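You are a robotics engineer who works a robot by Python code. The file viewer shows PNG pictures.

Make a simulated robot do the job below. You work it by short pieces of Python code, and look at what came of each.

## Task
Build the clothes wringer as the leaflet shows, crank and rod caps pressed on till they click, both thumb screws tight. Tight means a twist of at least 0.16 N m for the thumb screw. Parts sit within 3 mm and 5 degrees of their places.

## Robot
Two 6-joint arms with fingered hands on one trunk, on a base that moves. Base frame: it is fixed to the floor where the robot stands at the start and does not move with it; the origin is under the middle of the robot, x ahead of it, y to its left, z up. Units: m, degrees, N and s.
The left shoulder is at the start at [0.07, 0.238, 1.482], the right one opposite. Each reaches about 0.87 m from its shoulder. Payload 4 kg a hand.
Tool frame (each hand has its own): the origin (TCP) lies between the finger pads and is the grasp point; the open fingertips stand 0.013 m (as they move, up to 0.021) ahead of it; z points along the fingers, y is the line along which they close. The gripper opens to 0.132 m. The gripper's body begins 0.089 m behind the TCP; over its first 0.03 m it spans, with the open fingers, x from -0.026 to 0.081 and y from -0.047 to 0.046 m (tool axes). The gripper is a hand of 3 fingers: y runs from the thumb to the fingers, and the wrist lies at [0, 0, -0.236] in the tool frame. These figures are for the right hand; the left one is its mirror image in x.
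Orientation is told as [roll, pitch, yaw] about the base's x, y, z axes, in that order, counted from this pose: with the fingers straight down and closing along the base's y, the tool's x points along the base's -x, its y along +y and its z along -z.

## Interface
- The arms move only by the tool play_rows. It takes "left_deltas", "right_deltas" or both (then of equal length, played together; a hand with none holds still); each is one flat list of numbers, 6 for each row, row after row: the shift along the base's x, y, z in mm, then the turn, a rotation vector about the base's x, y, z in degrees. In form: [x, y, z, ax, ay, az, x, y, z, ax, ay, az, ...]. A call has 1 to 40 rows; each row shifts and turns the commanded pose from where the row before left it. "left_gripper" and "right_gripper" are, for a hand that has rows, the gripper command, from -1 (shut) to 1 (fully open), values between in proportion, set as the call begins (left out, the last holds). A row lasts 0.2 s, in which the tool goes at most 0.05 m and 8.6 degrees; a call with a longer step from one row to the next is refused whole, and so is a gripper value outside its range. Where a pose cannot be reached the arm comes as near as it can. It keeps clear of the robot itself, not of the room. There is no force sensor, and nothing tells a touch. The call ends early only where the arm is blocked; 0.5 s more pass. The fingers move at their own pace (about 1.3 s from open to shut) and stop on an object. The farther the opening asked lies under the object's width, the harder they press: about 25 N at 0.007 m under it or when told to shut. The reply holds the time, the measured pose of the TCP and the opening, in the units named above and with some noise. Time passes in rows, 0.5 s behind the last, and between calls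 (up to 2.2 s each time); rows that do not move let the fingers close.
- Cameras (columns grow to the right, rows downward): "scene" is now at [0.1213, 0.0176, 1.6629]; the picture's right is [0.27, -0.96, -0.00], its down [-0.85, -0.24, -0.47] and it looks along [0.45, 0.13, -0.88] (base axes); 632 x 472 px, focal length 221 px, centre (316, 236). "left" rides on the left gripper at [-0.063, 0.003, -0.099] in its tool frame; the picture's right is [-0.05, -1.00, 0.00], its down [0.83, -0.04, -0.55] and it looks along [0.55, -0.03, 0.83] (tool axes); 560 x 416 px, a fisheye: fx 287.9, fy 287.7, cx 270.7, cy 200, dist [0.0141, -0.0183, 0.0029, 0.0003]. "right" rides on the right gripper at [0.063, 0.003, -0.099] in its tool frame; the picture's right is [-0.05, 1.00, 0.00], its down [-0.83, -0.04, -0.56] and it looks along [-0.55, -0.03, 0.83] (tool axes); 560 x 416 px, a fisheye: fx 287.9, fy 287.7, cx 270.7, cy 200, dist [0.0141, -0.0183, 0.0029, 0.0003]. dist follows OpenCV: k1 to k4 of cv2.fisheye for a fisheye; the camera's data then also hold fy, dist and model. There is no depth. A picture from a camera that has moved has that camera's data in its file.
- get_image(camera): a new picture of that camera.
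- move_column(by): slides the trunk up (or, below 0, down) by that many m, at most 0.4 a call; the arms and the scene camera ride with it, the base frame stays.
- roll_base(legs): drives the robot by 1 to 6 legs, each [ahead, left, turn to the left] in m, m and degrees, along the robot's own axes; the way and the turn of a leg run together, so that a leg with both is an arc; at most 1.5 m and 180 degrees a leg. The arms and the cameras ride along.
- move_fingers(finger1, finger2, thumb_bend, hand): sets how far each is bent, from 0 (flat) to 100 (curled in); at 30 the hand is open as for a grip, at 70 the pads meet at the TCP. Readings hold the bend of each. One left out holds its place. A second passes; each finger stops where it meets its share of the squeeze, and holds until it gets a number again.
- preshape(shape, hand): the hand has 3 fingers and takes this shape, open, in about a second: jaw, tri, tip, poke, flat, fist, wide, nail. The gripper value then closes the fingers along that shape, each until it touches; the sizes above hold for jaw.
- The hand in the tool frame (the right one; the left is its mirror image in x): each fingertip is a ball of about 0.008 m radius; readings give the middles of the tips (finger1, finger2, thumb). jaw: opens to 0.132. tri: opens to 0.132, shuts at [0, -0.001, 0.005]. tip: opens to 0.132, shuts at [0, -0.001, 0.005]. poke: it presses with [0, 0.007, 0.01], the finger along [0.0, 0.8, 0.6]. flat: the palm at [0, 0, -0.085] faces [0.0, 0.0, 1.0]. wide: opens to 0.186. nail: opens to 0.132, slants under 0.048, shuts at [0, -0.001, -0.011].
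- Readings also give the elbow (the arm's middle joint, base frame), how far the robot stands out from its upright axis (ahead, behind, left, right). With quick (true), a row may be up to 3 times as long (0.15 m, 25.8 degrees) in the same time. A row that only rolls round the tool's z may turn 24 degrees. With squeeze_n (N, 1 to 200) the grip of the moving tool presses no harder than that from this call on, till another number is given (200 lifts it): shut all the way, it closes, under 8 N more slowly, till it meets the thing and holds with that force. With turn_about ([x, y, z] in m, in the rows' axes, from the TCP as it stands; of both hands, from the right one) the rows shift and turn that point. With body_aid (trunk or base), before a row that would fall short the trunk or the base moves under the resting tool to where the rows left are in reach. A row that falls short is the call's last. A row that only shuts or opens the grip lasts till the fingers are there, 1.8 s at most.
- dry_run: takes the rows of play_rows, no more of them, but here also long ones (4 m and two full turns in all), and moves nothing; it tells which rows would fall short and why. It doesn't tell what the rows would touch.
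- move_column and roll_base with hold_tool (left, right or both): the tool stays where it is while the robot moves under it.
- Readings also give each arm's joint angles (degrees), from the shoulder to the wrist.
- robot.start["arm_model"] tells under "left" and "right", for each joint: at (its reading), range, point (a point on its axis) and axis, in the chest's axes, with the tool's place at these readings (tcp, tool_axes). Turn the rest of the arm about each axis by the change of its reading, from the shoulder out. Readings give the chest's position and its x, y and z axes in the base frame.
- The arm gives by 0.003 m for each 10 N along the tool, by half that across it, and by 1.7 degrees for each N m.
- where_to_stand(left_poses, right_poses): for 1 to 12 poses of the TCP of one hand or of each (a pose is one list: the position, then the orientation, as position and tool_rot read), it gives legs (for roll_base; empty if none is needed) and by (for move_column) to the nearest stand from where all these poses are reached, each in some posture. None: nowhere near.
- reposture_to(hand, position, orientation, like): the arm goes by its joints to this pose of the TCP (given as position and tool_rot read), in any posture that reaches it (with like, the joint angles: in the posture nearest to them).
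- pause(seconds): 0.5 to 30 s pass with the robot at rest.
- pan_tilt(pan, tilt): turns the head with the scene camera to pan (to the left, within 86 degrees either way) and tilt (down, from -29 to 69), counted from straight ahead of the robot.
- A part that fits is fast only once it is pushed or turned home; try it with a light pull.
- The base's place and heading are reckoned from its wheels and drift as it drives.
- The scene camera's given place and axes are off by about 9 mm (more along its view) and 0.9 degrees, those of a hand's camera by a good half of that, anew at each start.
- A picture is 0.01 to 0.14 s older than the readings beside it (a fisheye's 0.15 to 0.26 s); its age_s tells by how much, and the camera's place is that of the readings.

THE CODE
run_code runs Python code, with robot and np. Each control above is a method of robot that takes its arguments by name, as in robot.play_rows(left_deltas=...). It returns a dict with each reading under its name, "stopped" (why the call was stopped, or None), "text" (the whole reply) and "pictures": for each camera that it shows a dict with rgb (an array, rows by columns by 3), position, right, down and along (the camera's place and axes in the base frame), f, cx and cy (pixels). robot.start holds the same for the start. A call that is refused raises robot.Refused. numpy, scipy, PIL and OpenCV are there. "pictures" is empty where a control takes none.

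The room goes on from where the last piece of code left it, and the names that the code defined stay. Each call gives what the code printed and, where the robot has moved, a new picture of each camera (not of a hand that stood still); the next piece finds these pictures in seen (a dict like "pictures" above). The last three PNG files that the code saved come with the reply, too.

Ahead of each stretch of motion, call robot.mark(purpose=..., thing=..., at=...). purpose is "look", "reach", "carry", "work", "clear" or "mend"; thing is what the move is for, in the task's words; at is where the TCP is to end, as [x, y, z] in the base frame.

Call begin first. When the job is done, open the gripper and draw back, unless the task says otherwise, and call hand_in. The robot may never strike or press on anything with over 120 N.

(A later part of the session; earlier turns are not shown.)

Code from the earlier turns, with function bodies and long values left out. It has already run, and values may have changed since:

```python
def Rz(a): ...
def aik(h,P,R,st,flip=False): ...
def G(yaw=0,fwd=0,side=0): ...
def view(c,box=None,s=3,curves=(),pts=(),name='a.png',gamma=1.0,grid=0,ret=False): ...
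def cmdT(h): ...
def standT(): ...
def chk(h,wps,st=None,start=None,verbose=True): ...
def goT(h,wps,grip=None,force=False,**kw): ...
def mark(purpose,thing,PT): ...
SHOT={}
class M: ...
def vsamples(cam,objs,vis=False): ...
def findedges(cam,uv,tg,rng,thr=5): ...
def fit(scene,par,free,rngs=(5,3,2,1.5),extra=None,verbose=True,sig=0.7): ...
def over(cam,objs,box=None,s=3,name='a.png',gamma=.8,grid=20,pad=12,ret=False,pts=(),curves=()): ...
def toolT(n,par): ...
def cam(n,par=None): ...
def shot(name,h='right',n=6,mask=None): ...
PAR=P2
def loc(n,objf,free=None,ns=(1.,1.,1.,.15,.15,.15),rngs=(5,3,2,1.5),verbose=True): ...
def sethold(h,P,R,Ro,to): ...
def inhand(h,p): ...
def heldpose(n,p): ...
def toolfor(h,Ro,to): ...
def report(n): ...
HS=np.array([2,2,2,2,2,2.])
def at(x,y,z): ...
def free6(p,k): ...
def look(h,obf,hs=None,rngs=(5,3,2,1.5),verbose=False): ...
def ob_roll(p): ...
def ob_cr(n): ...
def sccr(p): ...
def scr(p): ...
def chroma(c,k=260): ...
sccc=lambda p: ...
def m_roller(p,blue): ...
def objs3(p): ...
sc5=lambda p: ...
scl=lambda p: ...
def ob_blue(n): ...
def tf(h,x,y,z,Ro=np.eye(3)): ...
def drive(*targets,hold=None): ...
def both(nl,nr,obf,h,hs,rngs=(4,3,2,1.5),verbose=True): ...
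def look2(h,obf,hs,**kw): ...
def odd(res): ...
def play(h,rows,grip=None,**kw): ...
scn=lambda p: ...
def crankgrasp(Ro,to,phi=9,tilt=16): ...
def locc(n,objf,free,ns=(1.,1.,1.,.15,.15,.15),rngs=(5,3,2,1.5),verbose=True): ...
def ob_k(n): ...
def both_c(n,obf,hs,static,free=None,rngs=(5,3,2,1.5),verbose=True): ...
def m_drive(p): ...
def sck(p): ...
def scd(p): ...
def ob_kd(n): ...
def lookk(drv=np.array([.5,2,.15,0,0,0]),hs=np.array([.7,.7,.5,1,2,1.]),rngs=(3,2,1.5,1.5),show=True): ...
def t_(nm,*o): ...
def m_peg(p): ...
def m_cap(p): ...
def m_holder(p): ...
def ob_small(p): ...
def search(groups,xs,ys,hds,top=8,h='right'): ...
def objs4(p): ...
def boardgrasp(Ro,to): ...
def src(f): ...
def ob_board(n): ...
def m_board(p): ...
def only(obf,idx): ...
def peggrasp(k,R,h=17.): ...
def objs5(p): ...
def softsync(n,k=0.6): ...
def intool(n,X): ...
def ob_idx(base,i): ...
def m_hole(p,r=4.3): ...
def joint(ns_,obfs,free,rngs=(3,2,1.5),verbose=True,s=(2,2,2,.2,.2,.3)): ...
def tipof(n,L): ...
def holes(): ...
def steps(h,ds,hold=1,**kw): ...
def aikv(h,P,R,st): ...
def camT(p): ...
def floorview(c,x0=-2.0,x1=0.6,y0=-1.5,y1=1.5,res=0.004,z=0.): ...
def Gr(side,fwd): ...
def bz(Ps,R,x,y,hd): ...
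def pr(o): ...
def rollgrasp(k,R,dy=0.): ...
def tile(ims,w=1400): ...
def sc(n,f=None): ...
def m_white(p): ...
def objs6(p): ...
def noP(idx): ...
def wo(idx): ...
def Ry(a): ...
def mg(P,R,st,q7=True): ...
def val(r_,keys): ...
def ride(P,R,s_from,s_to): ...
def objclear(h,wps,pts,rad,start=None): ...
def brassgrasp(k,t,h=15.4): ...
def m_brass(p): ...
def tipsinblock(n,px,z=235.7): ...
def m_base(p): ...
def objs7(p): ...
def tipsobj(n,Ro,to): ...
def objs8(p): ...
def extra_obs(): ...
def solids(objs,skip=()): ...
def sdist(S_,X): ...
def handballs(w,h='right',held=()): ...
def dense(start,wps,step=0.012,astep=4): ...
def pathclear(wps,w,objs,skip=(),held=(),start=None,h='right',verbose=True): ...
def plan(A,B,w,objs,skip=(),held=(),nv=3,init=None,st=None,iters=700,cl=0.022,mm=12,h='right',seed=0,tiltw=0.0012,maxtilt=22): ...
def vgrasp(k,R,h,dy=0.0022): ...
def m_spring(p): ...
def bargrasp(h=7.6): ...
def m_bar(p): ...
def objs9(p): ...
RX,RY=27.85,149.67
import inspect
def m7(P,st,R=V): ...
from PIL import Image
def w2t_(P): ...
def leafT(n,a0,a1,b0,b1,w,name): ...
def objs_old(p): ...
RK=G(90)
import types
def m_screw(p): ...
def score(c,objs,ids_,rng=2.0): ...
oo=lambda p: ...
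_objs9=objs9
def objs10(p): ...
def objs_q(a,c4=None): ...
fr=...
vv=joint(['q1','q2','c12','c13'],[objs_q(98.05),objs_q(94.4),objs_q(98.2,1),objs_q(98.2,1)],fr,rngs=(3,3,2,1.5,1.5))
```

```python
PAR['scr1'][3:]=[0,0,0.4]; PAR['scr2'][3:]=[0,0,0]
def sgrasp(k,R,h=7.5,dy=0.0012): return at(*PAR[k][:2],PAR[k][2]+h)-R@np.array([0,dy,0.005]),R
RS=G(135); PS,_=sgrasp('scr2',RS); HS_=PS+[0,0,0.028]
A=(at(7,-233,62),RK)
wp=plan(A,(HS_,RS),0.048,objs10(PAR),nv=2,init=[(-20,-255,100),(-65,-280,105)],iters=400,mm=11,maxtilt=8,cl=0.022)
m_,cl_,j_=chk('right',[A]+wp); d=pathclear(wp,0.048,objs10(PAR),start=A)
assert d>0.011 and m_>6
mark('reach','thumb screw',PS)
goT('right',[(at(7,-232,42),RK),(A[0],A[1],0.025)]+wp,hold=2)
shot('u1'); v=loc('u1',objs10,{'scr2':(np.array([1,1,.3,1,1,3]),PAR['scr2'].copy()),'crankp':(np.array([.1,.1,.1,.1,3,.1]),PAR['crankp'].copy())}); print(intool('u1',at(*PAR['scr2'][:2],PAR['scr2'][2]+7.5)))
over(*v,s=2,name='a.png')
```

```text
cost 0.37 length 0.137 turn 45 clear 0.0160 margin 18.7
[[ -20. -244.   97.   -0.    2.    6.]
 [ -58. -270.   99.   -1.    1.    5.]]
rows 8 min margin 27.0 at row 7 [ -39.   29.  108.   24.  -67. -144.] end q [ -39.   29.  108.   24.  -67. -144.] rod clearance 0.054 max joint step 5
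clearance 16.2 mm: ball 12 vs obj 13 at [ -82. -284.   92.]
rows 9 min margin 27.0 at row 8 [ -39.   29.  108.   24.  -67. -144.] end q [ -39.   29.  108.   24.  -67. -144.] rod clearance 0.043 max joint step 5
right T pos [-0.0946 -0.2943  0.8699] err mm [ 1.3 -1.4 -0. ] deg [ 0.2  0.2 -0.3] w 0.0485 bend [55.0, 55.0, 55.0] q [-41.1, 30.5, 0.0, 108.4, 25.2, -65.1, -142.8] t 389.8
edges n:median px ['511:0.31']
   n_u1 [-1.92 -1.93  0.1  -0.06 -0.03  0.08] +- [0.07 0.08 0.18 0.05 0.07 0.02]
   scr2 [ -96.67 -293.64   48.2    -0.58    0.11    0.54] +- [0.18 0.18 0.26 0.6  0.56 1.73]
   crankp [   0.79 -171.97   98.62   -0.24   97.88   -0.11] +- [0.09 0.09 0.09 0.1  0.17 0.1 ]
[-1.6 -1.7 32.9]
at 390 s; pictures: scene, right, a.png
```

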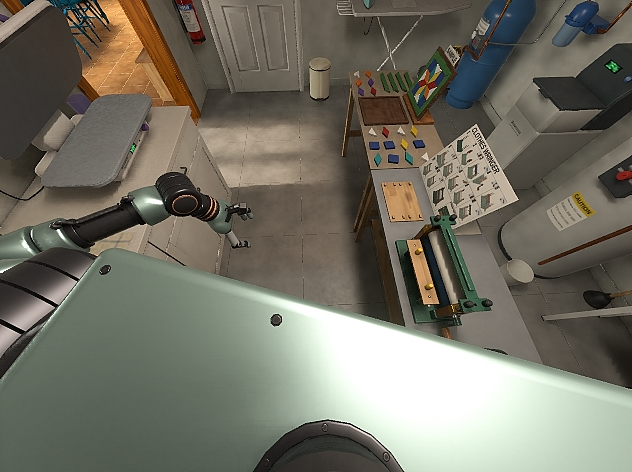

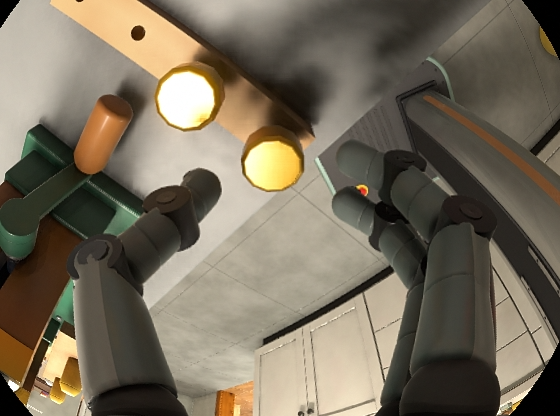

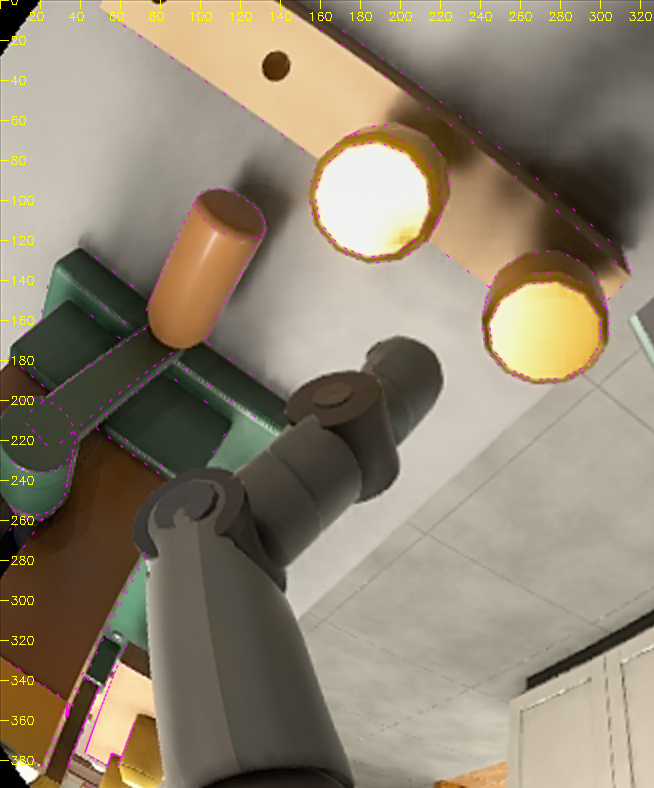

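```python
keep=PAR['crankp'].copy()
for n_,a in (('q1',98.05),('q2',94.4),('q3',91),('u1',97.9)):
    PAR['crankp']=np.r_[0.8,-172,98.6,-0.25,a,-0.1]
    loc(n_,objs10,{'crankp':(np.array([2,2,2,1,3,1]),PAR['crankp'].copy())},rngs=(3,2,1.5,1.5),verbose=False); print(n_,np.round(PAR['crankp'],2))
PAR['crankp']=keep
ims=[view(cam(n_,PAR),box=(220,256,360,416),s=4,gamma=0.55,ret=True) for n_ in ('q1','q2','q3')]
print(type(ims[0]))
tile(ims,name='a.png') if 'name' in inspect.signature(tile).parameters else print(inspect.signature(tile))
view(cam('i131',PAR),box=(170,50,300,170),s=8,gamma=0.6,name='b.png')
```

```text
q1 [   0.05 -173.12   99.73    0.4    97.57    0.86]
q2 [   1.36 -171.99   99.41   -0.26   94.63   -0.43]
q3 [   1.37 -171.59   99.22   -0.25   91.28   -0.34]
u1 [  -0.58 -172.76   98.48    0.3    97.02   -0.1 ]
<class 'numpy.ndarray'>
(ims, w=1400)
at 390 s; pictures: b.png
```

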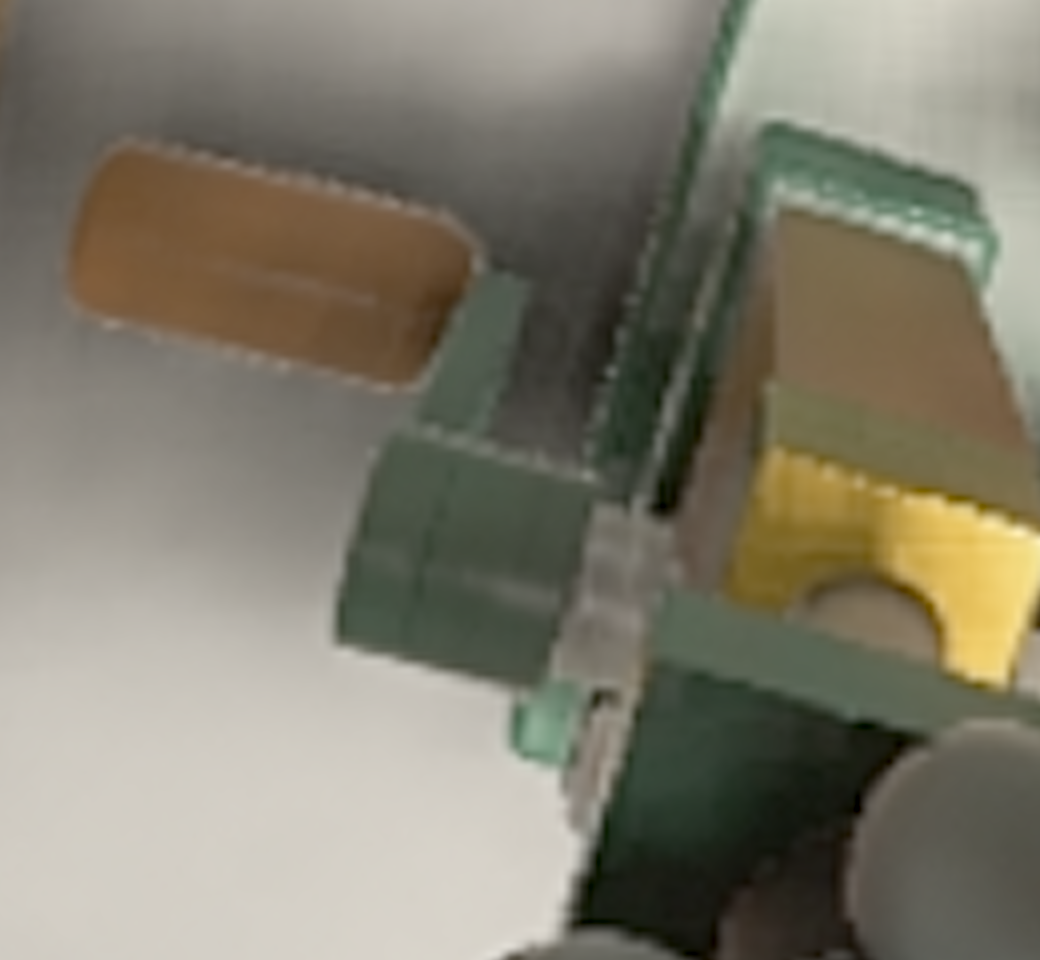

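```python
ims=[np.asarray(SHOT[n_]['rgb']).astype(np.uint8) for n_ in ('k4','k17','k20','k22','k23','k24')]
Image.fromarray(np.vstack([np.hstack(ims[:3]),np.hstack(ims[3:])])).save('a.png')
ims=[view(cam(n_,PAR),box=(220,256,360,416),s=4,gamma=0.55,ret=True,name='c.png') for n_ in ('q1','q2','q3')]
Image.fromarray(np.hstack(ims).astype(np.uint8)).save('b.png')
```

```text
at 390 s; pictures: a.png, b.png
```

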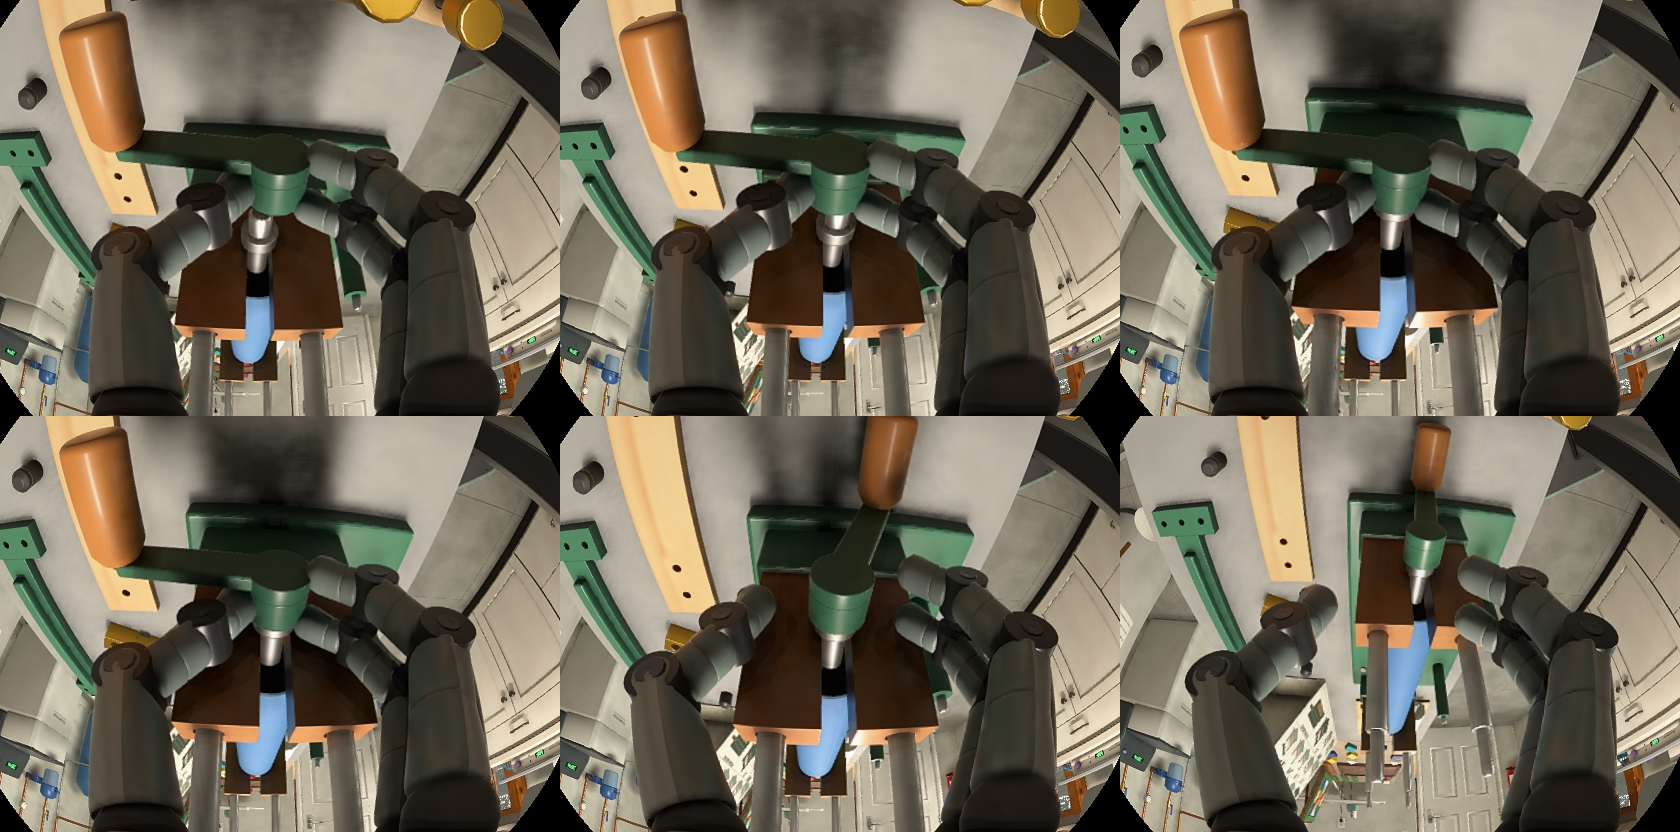

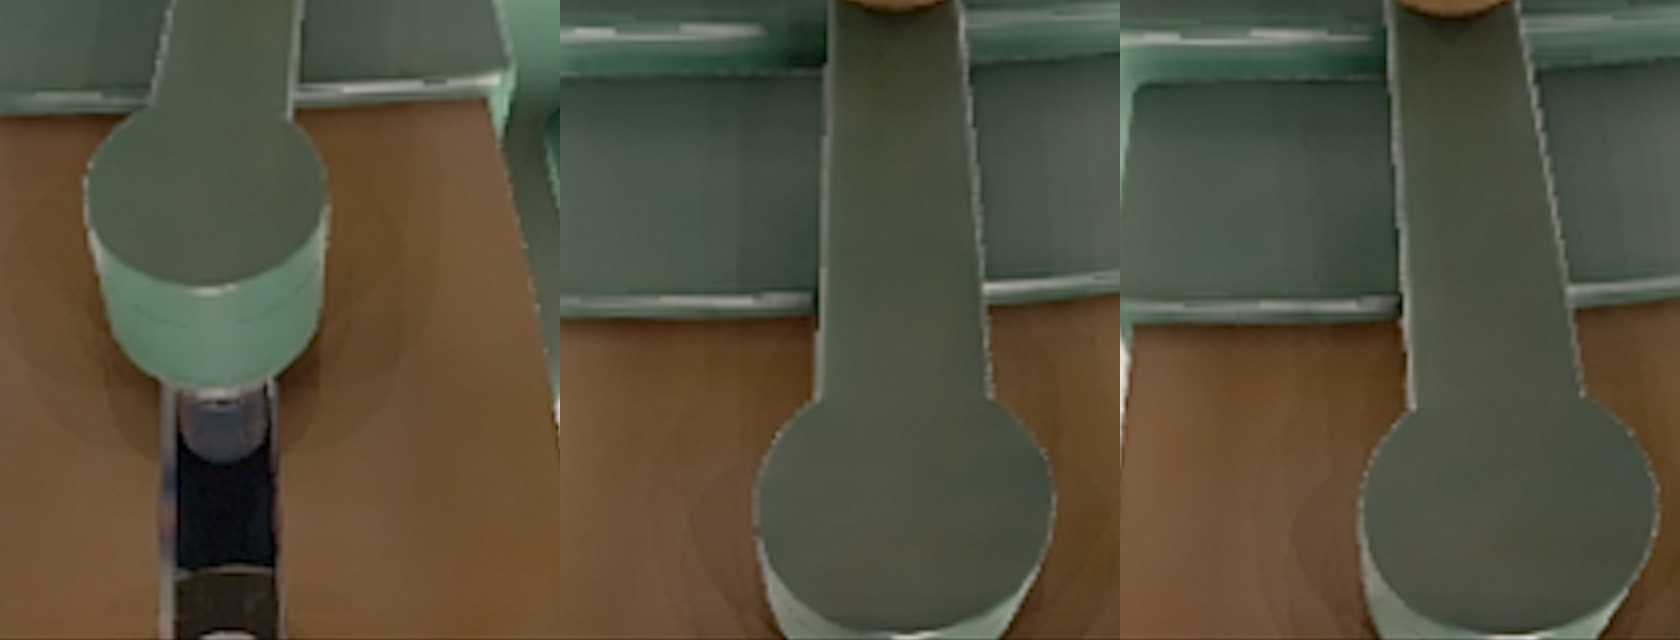

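```python
PAR['crankp']=np.r_[0.8,-172,98.6,-0.25,97.9,-0.1]
loc('u1',objs10,verbose=False)
softsync('u1',0.7)
PS,_=sgrasp('scr2',RS,h=7.5,dy=0.0008)
goT('right',[(PS,RS,0.015)],hold=2)
shot('u2'); v=loc('u2',objs10,{'scr2':(np.array([.5,.5,.2,.5,.5,2]),PAR['scr2'].copy())}); print(intool('u2',at(*PAR['scr2'][:2],PAR['scr2'][2]+7.5)))
over(*v,box=(120,60,400,280),s=4,name='a.png')
```

```text
softsync [-0.8 -3.3 -0.1] [ 0.15  0.21 -0.18]
rows 2 min margin 24.1 at row 1 [ -36.   25.  101.   22.  -64. -148.] end q [ -36.   25.  101.   22.  -64. -148.] rod clearance 0.119 max joint step 3
right T pos [-0.0966 -0.2927  0.8425] err mm [-0.5  0.3  0.6] deg [ 0.1  0.3 -0.4] w 0.0485 bend [55.0, 55.0, 55.0] q [-38.0, 26.1, 0.0, 102.3, 23.2, -63.2, -146.9] t 390.6
edges n:median px ['405:0.39']
   n_u2 [-1.77 -1.63  0.76 -0.03 -0.25 -0.  ] +- [0.06 0.08 0.17 0.06 0.07 0.03]
   scr2 [ -96.74 -293.82   48.22   -0.6    -0.05    1.05] +- [0.15 0.14 0.17 0.39 0.37 1.35]
[ 1.3 -1.3  5.4]
at 391 s; pictures: scene, right, a.png
```

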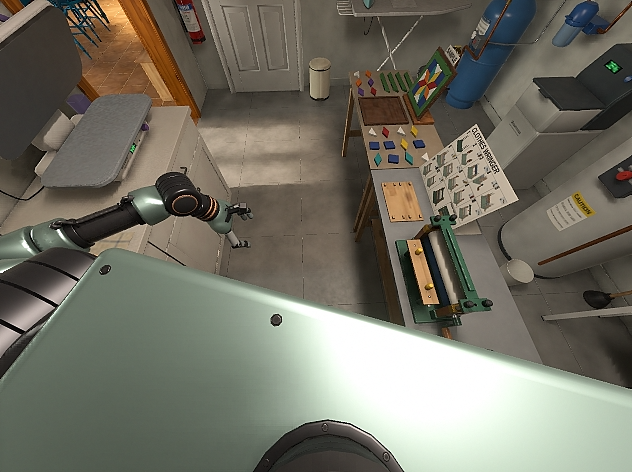

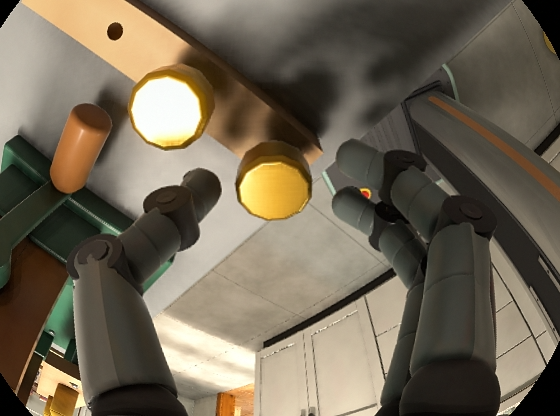

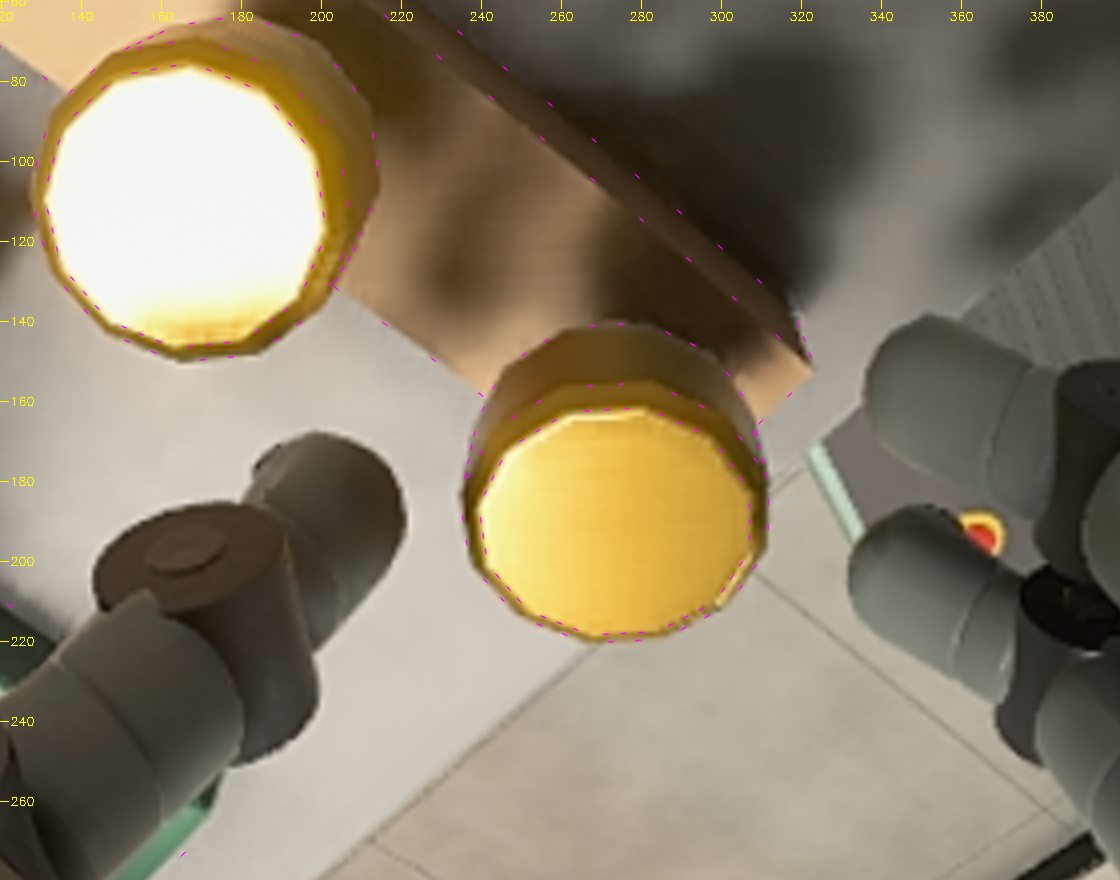

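```python
steps('right',[(2.0,0.3,-0.3)],hold=4,grip=-1,squeeze_n=12)
shot('u3'); v=loc('u3',objs10,{'scr2':(np.array([1.5,1.5,.3,2,2,4]),PAR['scr2'].copy())}); print(intool('u3',at(*PAR['scr2'][:2],PAR['scr2'][2]+7.5)))
over(*v,box=(120,60,400,280),s=4,name='a.png')
```

```text
right T pos [-0.0954 -0.2921  0.842 ] err mm [-1.3  0.7  0.4] deg [ 0.1  0.3 -0.4] w 0.0275 bend [63.0, 62.0, 61.0] q [-37.7, 26.4, 0.0, 101.8, 23.5, -62.9, -147.0] t 392.1
edges n:median px ['401:0.42']
   n_u3 [-0.5  -1.34 -0.62 -0.02 -0.08  0.  ] +- [0.06 0.09 0.19 0.06 0.09 0.03]
   scr2 [ -96.68 -293.66   48.34   -0.62    0.27    0.66] +- [0.2  0.22 0.25 0.62 0.56 1.7 ]
[-0.4  0.9  4.3]
at 392 s; pictures: scene, right, a.png
```

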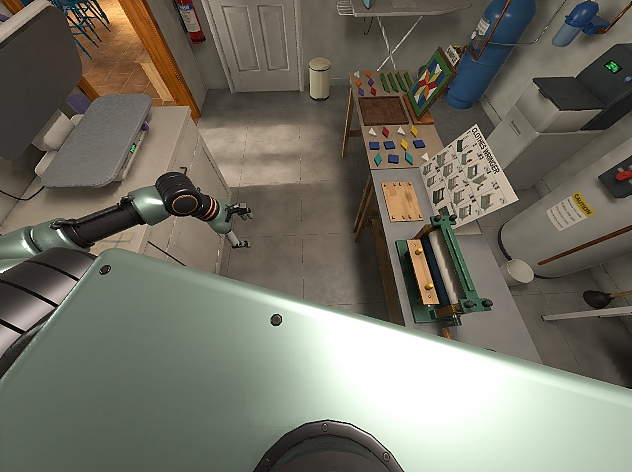

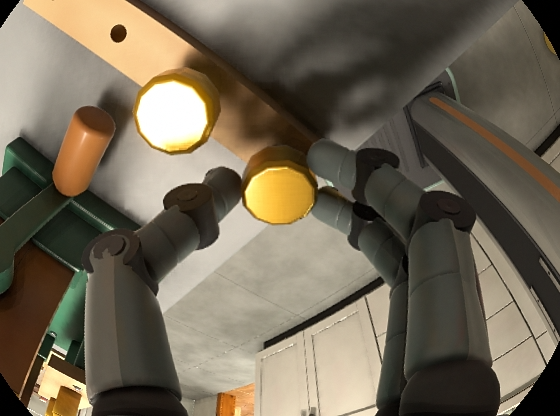

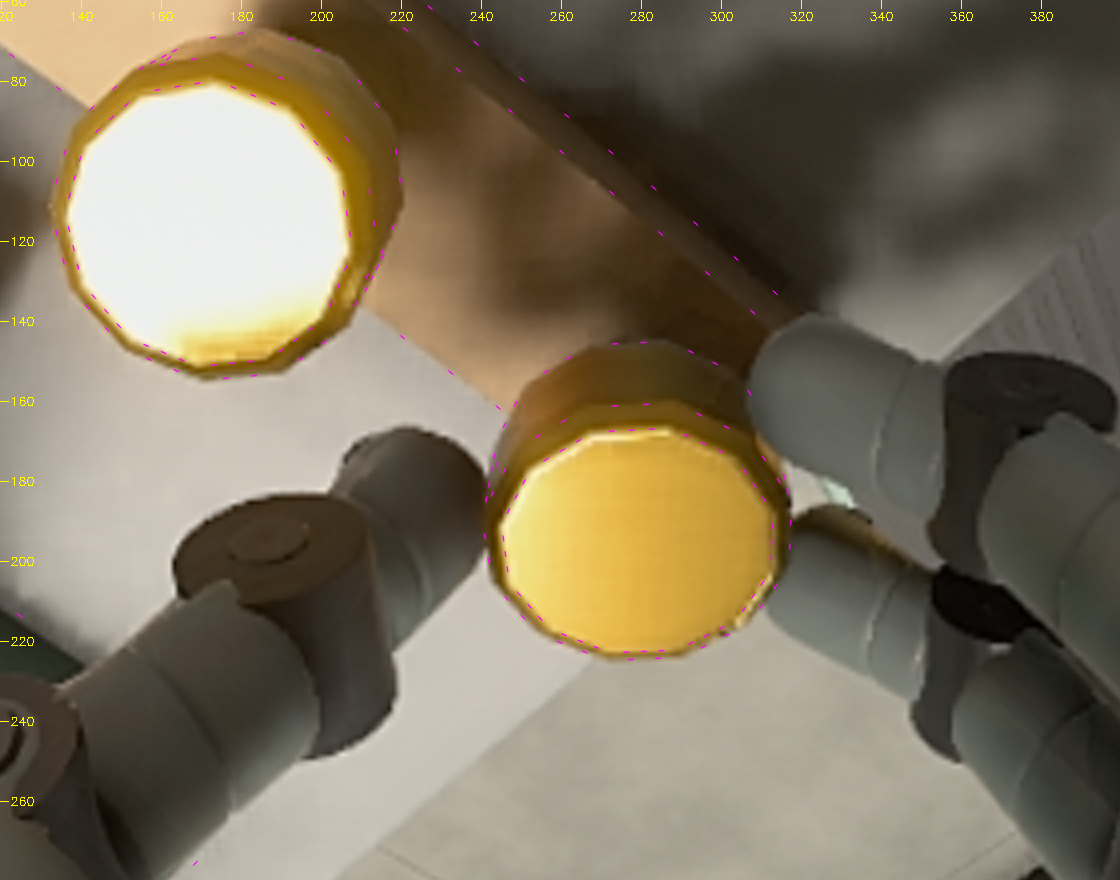

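```python
sethold('right',*toolT('u3',PAR),*free6(PAR,'scr2')); ob_s=ob_idx(objs10,13)
mark('carry','thumb screw',at(0,RY,275))
steps('right',[(0,0,5),(0,0,8),(0,0,12),(0,0,20)],hold=2)
v,n=look('right',ob_s)
over(*v,box=(200,90,360,240),s=6,name='a.png',gamma=0.7); view(cam(n,PAR),box=(240,110,310,170),s=14,name='b.png',gamma=0.7,grid=10)
```

```text
right T pos [-0.0916 -0.2914  0.8841] err mm [ 2.5  1.4 -2.5] deg [ 0.1  0.3 -0.4] w 0.0254 bend [64.0, 63.0, 62.0] q [-41.9, 33.2, 0.0, 111.1, 26.7, -66.3, -140.4] t 394.2
held at mm [ -93.94 -293.33   91.01] rot [ 0.01 -0.22  0.33]
    i133 slip [ 0.  -0.1  0.3  0.6 -0.6 -0.3] tool-cmd [ 1.1 -0.1 -2.9]
at 394 s; pictures: scene, right, a.png, b.png
```

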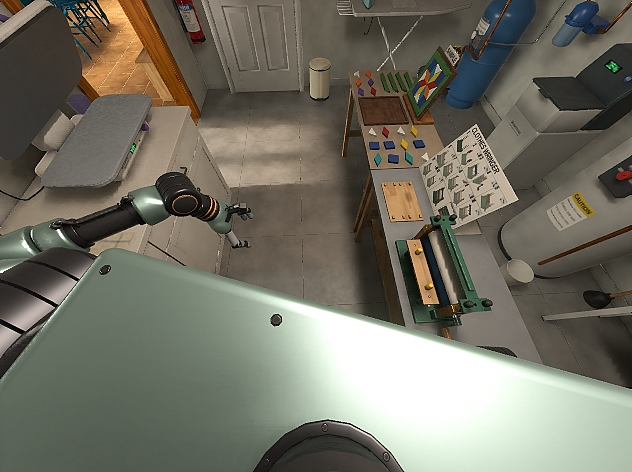

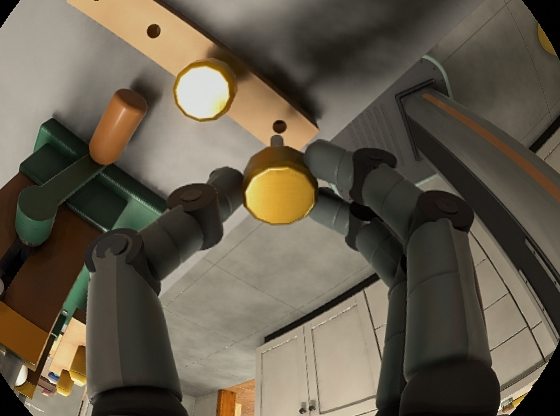

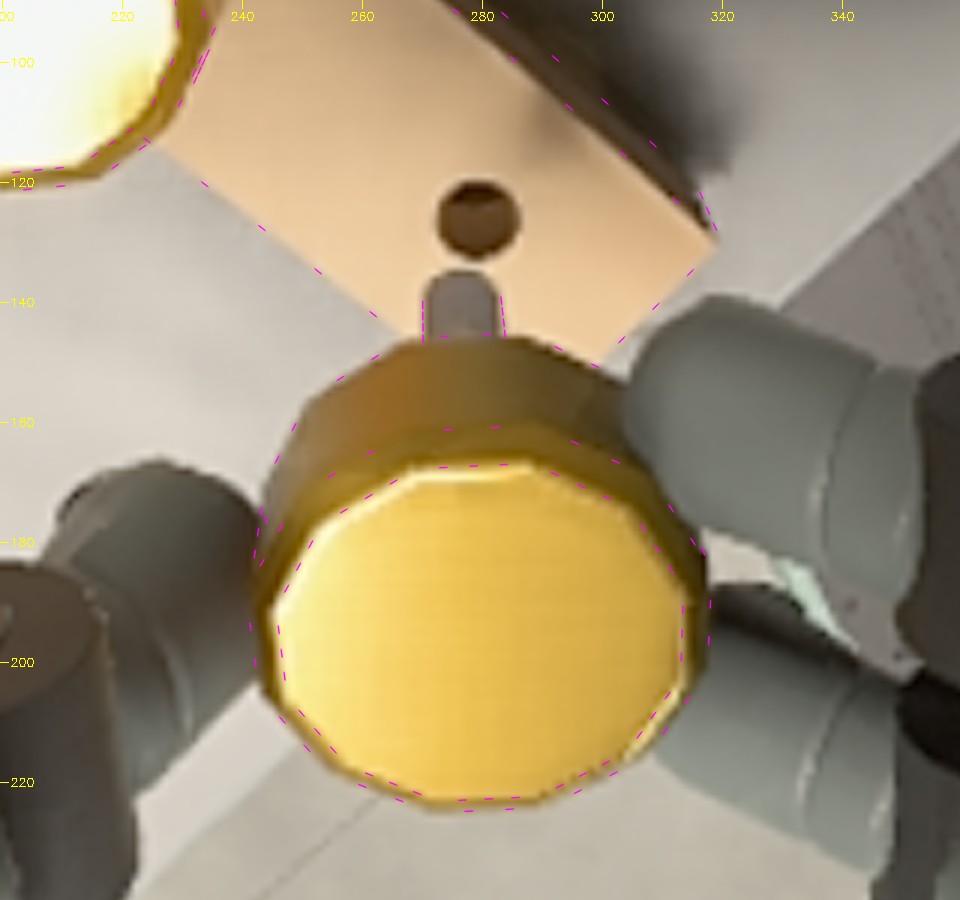

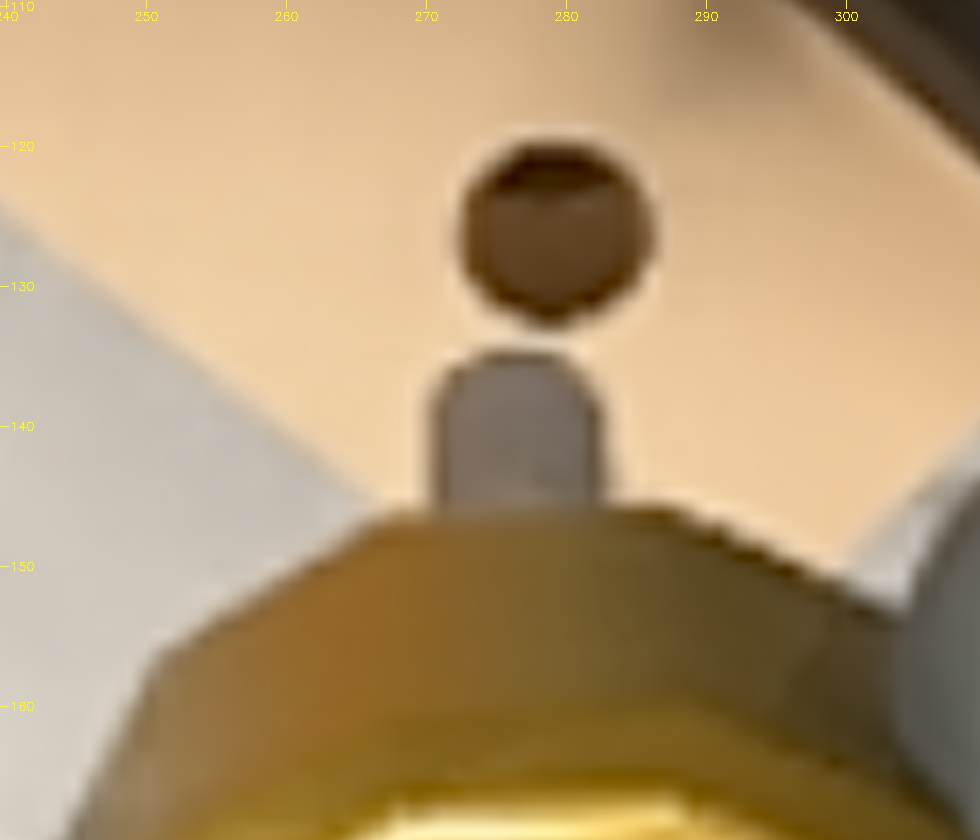

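```python
def m_screw(p):
    Rv,h1,h_,Rt=p['scr12']; rs,ls=p['shank']; m=M(); a=np.radians(np.arange(13)*30)
    for r_,z,n in ((Rv,0,2),(Rv,h1,2),(Rt,h_,3)):
        for i in range(12): m.Seg((r_*np.cos(a[i]),r_*np.sin(a[i]),z),(r_*np.cos(a[i+1]),r_*np.sin(a[i+1]),z),n)
    m.e.append(('sil',np.zeros(3),np.array([0,0,h1]),Rv*0.988,4))
    m.sol.append(('cyl',np.zeros(3),np.array([0,0,h1]),Rv*0.966)); m.sol.append(('cyl',np.array([0,0,h1]),np.array([0,0,h_]),Rt*0.966))
    m.Cyl((0,0,-ls),(0,0,0),rs,24,(28,0)); return m
PAR['shank']=np.array([3.4,44.]); PAR['hd_right']=np.zeros(6)
v=loc(n,ob_s(n),{'shank':(np.array([.3,4]),PAR['shank'].copy()),'hd_right':np.array([.3,.3,.3,.4,.4,1])},rngs=(3,2,1.5,1.5)); report(n)
over(*v,box=(240,110,310,170),s=14,name='a.png',gamma=0.7,grid=10)
LS=PAR['shank'][1]+2
Hs=[(0,0,7,16.5),(0,0,-10,4),(0,0,-20,4),(0,0,-30,4),(0,0,-38,4),(0,0,-LS+3,4)]
B=tf('right',0,RY,221.8+LS+10,Rz(0.5)); print(np.round((B[0]-at(0,0,0))*1000,1),np.round(aik('right',*B,standT())[0]),mg(*B,standT()))
wp=plan(cmdT('right'),B,0.032,objs10(PAR),skip=(13,),held=Hs,nv=4,init=[(-100,-260,200),(-90,-150,300),(-60,0,320),(-25,110,320)],iters=700,mm=9,maxtilt=10,cl=0.028)
chk('right',wp); pathclear(wp,0.032,objs10(PAR),skip=(13,),held=Hs)
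```

```text
edges n:median px ['655:0.31']
   n_i133 [-1.46 -1.21 -0.13  0.03  0.05  0.01] +- [0.07 0.08 0.16 0.05 0.05 0.02]
   shank [ 3.55 42.21] +- [0.1  0.87]
   hd_right [-0.02  0.06  0.07  0.55 -0.53 -0.12] +- [0.11 0.13 0.21 0.24 0.24 0.9 ]
held at mm [ -93.97 -293.16   90.76] rot [-0.04 -0.16  0.52]
[  1.  149.9 287.7] [  49.    8.   45.    6.  -95. -158.] 12.948966813706466
cost 0.94 length 0.573 turn 36 clear 0.0090 margin 9.0
[[ -91. -250.  192.    9.    1.   -0.]
 [ -82. -160.  306.    4.    2.   -3.]
 [ -36.  -26.  306.    9.    4.   -3.]
 [  -5.   92.  320.   10.   -0.    2.]]
rows 17 min margin 8.9 at row 12 [  19.   21.   97.   27. -106. -148.] end q [  49.    8.   45.    6.  -95. -158.] rod clearance 0.152 max joint step 22
clearance 9.0 mm: ball 31 vs obj 6 at [  1. 150. 288.]
at 394 s; pictures: a.png
```

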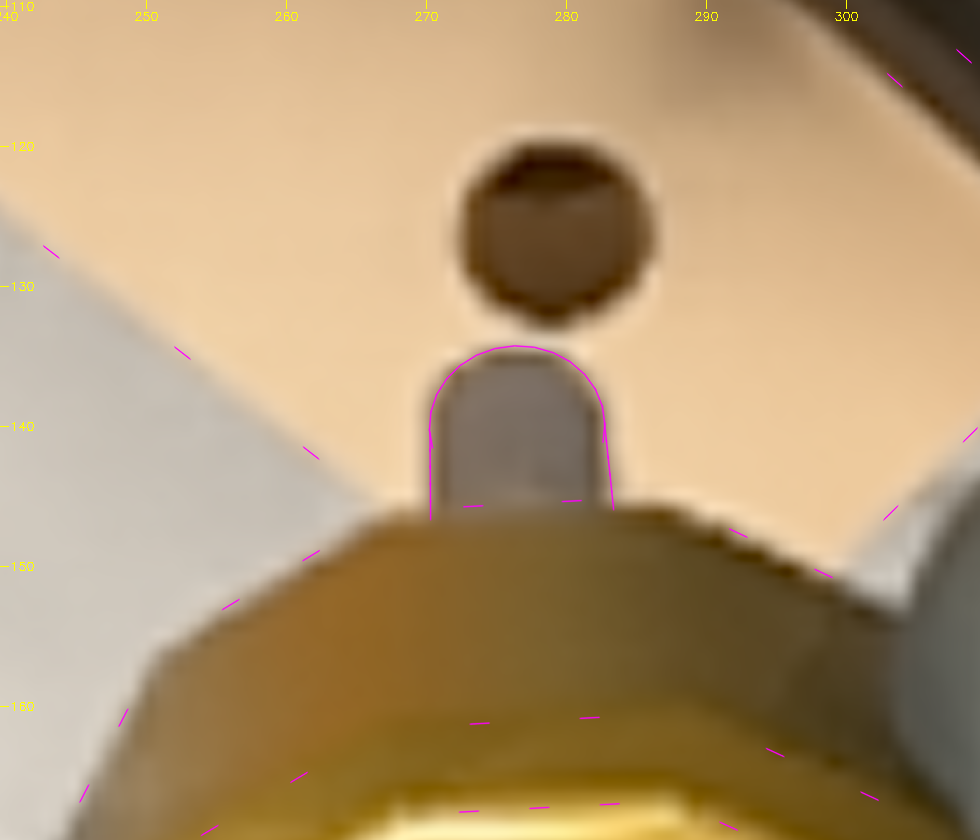

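```python
goT('right',wp[:-1]+[(B[0],B[1],0.018)],hold=2)
v,n=look('right',ob_s,hs=np.array([.5,.5,.5,.7,.7,1.5])); print('tip',tipof(n,42.2))
over(*v,box=(170,40,390,240),s=4,name='a.png',gamma=0.7)
```

```text
rows 19 min margin 8.9 at row 12 [  19.   21.   97.   27. -106. -148.] end q [  49.    8.   45.    6.  -95. -158.] rod clearance 0.152 max joint step 12
right T pos [0.0032 0.1519 1.0685] err mm [ 2.1  1.9 -0.5] deg [-0.1 -0.2 -0. ] w 0.0253 bend [64.0, 63.0, 62.0] q [46.6, 8.6, 0.0, 50.5, 6.3, -97.2, -158.2] t 399.4
held at mm [  0.86 149.82 274.14] rot [-0.04 -0.52  0.44]
    i134 slip [ 0.5 -0.1 -0.  -0.  -0.4 -0.2] tool-cmd [ 0.3  0.3 -1.8]
tip [  1.24 149.8  231.94]
at 399 s; pictures: scene, right, a.png
```

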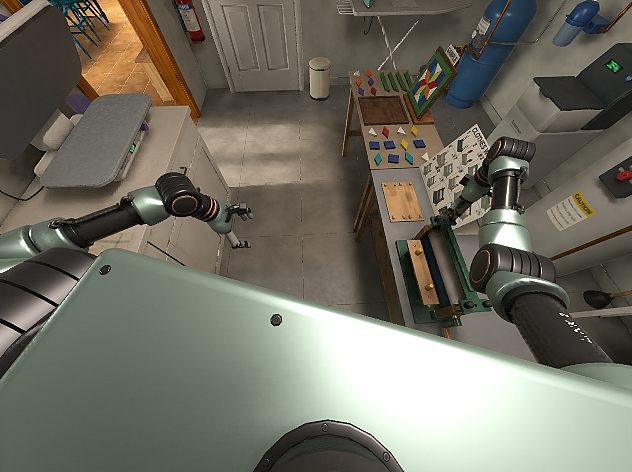

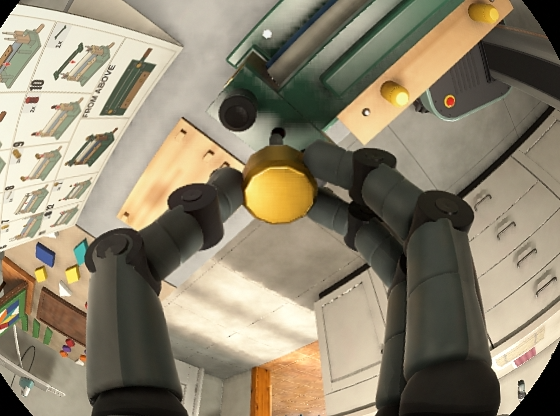

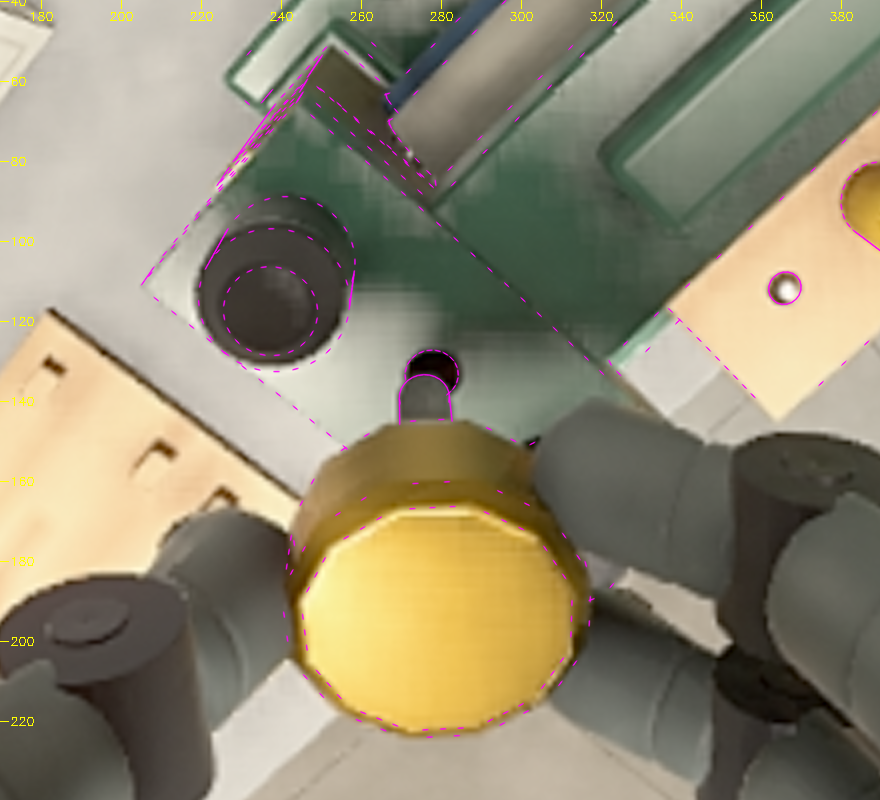

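```python
HSs=np.array([.4,.4,.4,.5,.5,1.5])
steps('right',[(-0.8,-0.3,-3.5),(0,0,-3.5)],hold=2)
v,n=look('right',ob_s,hs=HSs); print('tip',tipof(n,42.2))
over(*v,box=(235,100,320,170),s=10,name='a.png',gamma=0.7,grid=10); view(cam(n,PAR),box=(235,100,320,170),s=10,name='b.png',gamma=0.6)
```

```text
right T pos [0.0021 0.1502 1.0618] err mm [ 1.9  0.6 -0.2] deg [ 0.  -0.2 -0. ] w 0.0253 bend [64.0, 63.0, 62.0] q [46.4, 8.4, 0.0, 49.7, 6.1, -96.2, -158.2] t 400.2
held at mm [ -0.4  148.83 268.02] rot [ 0.11 -0.76  0.18]
    i135 slip [ 0.  -0.   0.   0.1 -0.2 -0.2] tool-cmd [-0.2 -0.4 -1. ]
tip [  0.15 148.91 225.83]
at 400 s; pictures: scene, right, a.png, b.png
```

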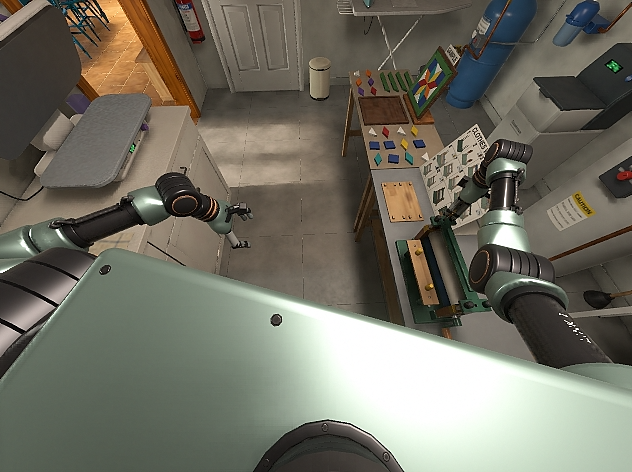

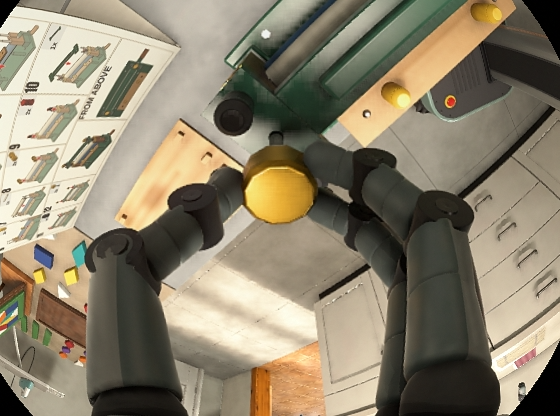

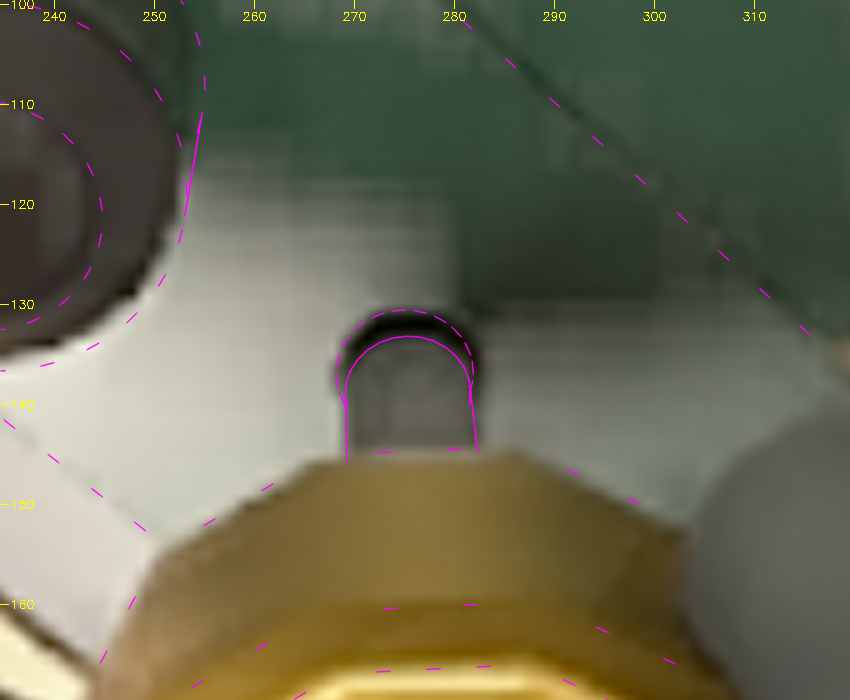

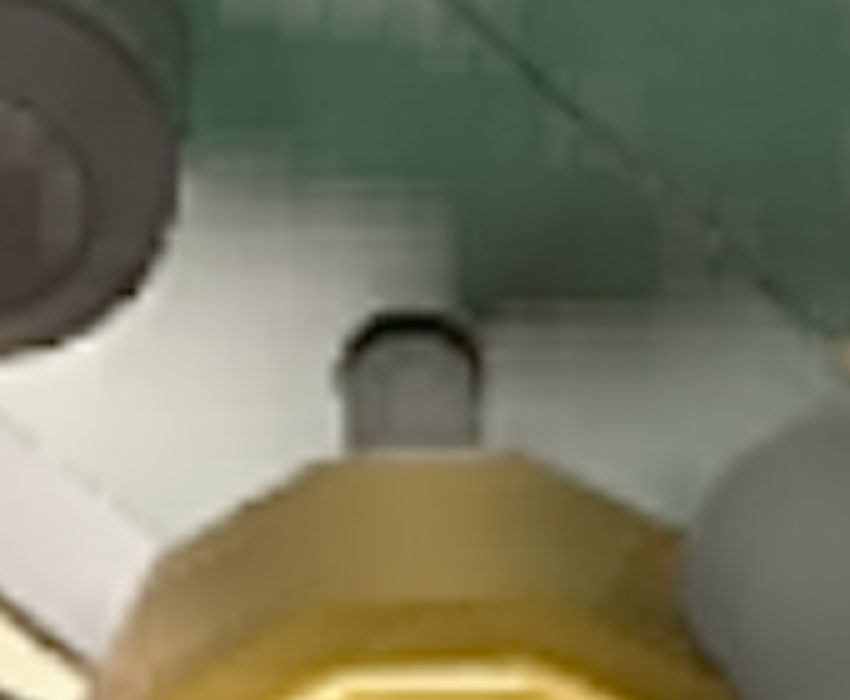

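```python
steps('right',[(-0.1,0.3,-2.5),(0,0,-3),(0,0,-2.5)],hold=2)
v,n=look('right',ob_s,hs=HSs); print('tip',tipof(n,42.2))
over(*v,box=(235,100,320,170),s=10,name='a.png',gamma=0.7,grid=10)
```

```text
right T pos [0.0021 0.1518 1.0579] err mm [2.  1.8 3.9] deg [ 0.1 -0.3 -0. ] w 0.0255 bend [64.0, 63.0, 62.0] q [46.9, 8.3, 0.0, 47.8, 6.0, -94.7, -158.3] t 401.3
held at mm [ -0.19 149.24 264.36] rot [ 0.04 -0.94  0.22]
    i136 slip [-0.   0.   0.4 -0.2 -0.1  0. ] tool-cmd [ 0.2 -0.4  3. ]
tip [  0.5  149.27 222.17]
at 401 s; pictures: scene, right, a.png
```

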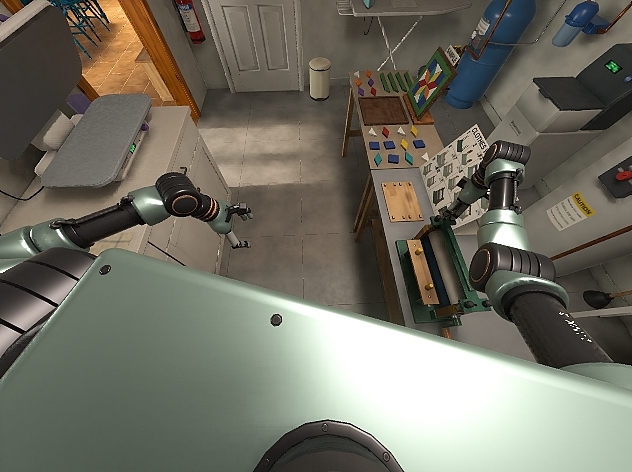

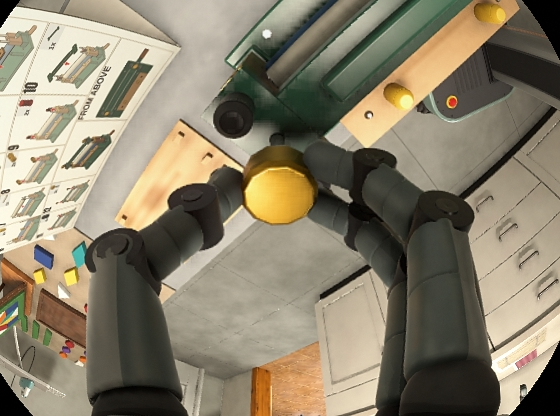

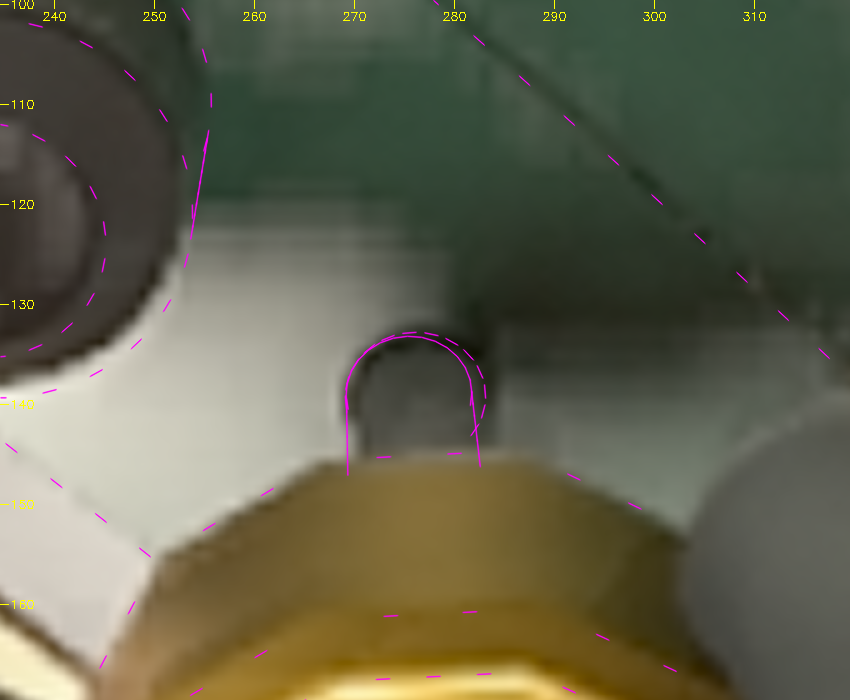

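```python
shot('u4',n=12)
ims=[view(cam(n_,PAR),box=(255,120,300,160),s=16,gamma=0.45,ret=True,name='c.png',grid=5) for n_ in ('i135','u4')]
Image.fromarray(np.hstack(ims).astype(np.uint8)).save('b.png')
PAR['n_u4']=PAR['n_i136'].copy()
v=loc('u4',ob_s('u4'),{'hd_right':np.array([1,1,1,2,2,2.])},rngs=(3,2,1.5,1.5)); report('u4'); print(tipof('u4',42.2))
over(*v,box=(215,100,340,240),s=7,name='a.png',gamma=0.6,grid=10)
```

```text
edges n:median px ['557:0.24']
   n_u4 [-1.58 -2.2  -0.53 -0.01  0.06  0.07] +- [0.09 0.15 0.25 0.07 0.04 0.03]
   hd_right [ 0.62 -0.3   0.75  0.06 -1.15 -0.49] +- [0.13 0.14 0.28 0.22 0.18 1.35]
held at mm [ -0.08 149.04 264.55] rot [-0.37 -0.85  0.28]
[  0.54 148.78 222.35]
at 401 s; pictures: b.png, a.png
```

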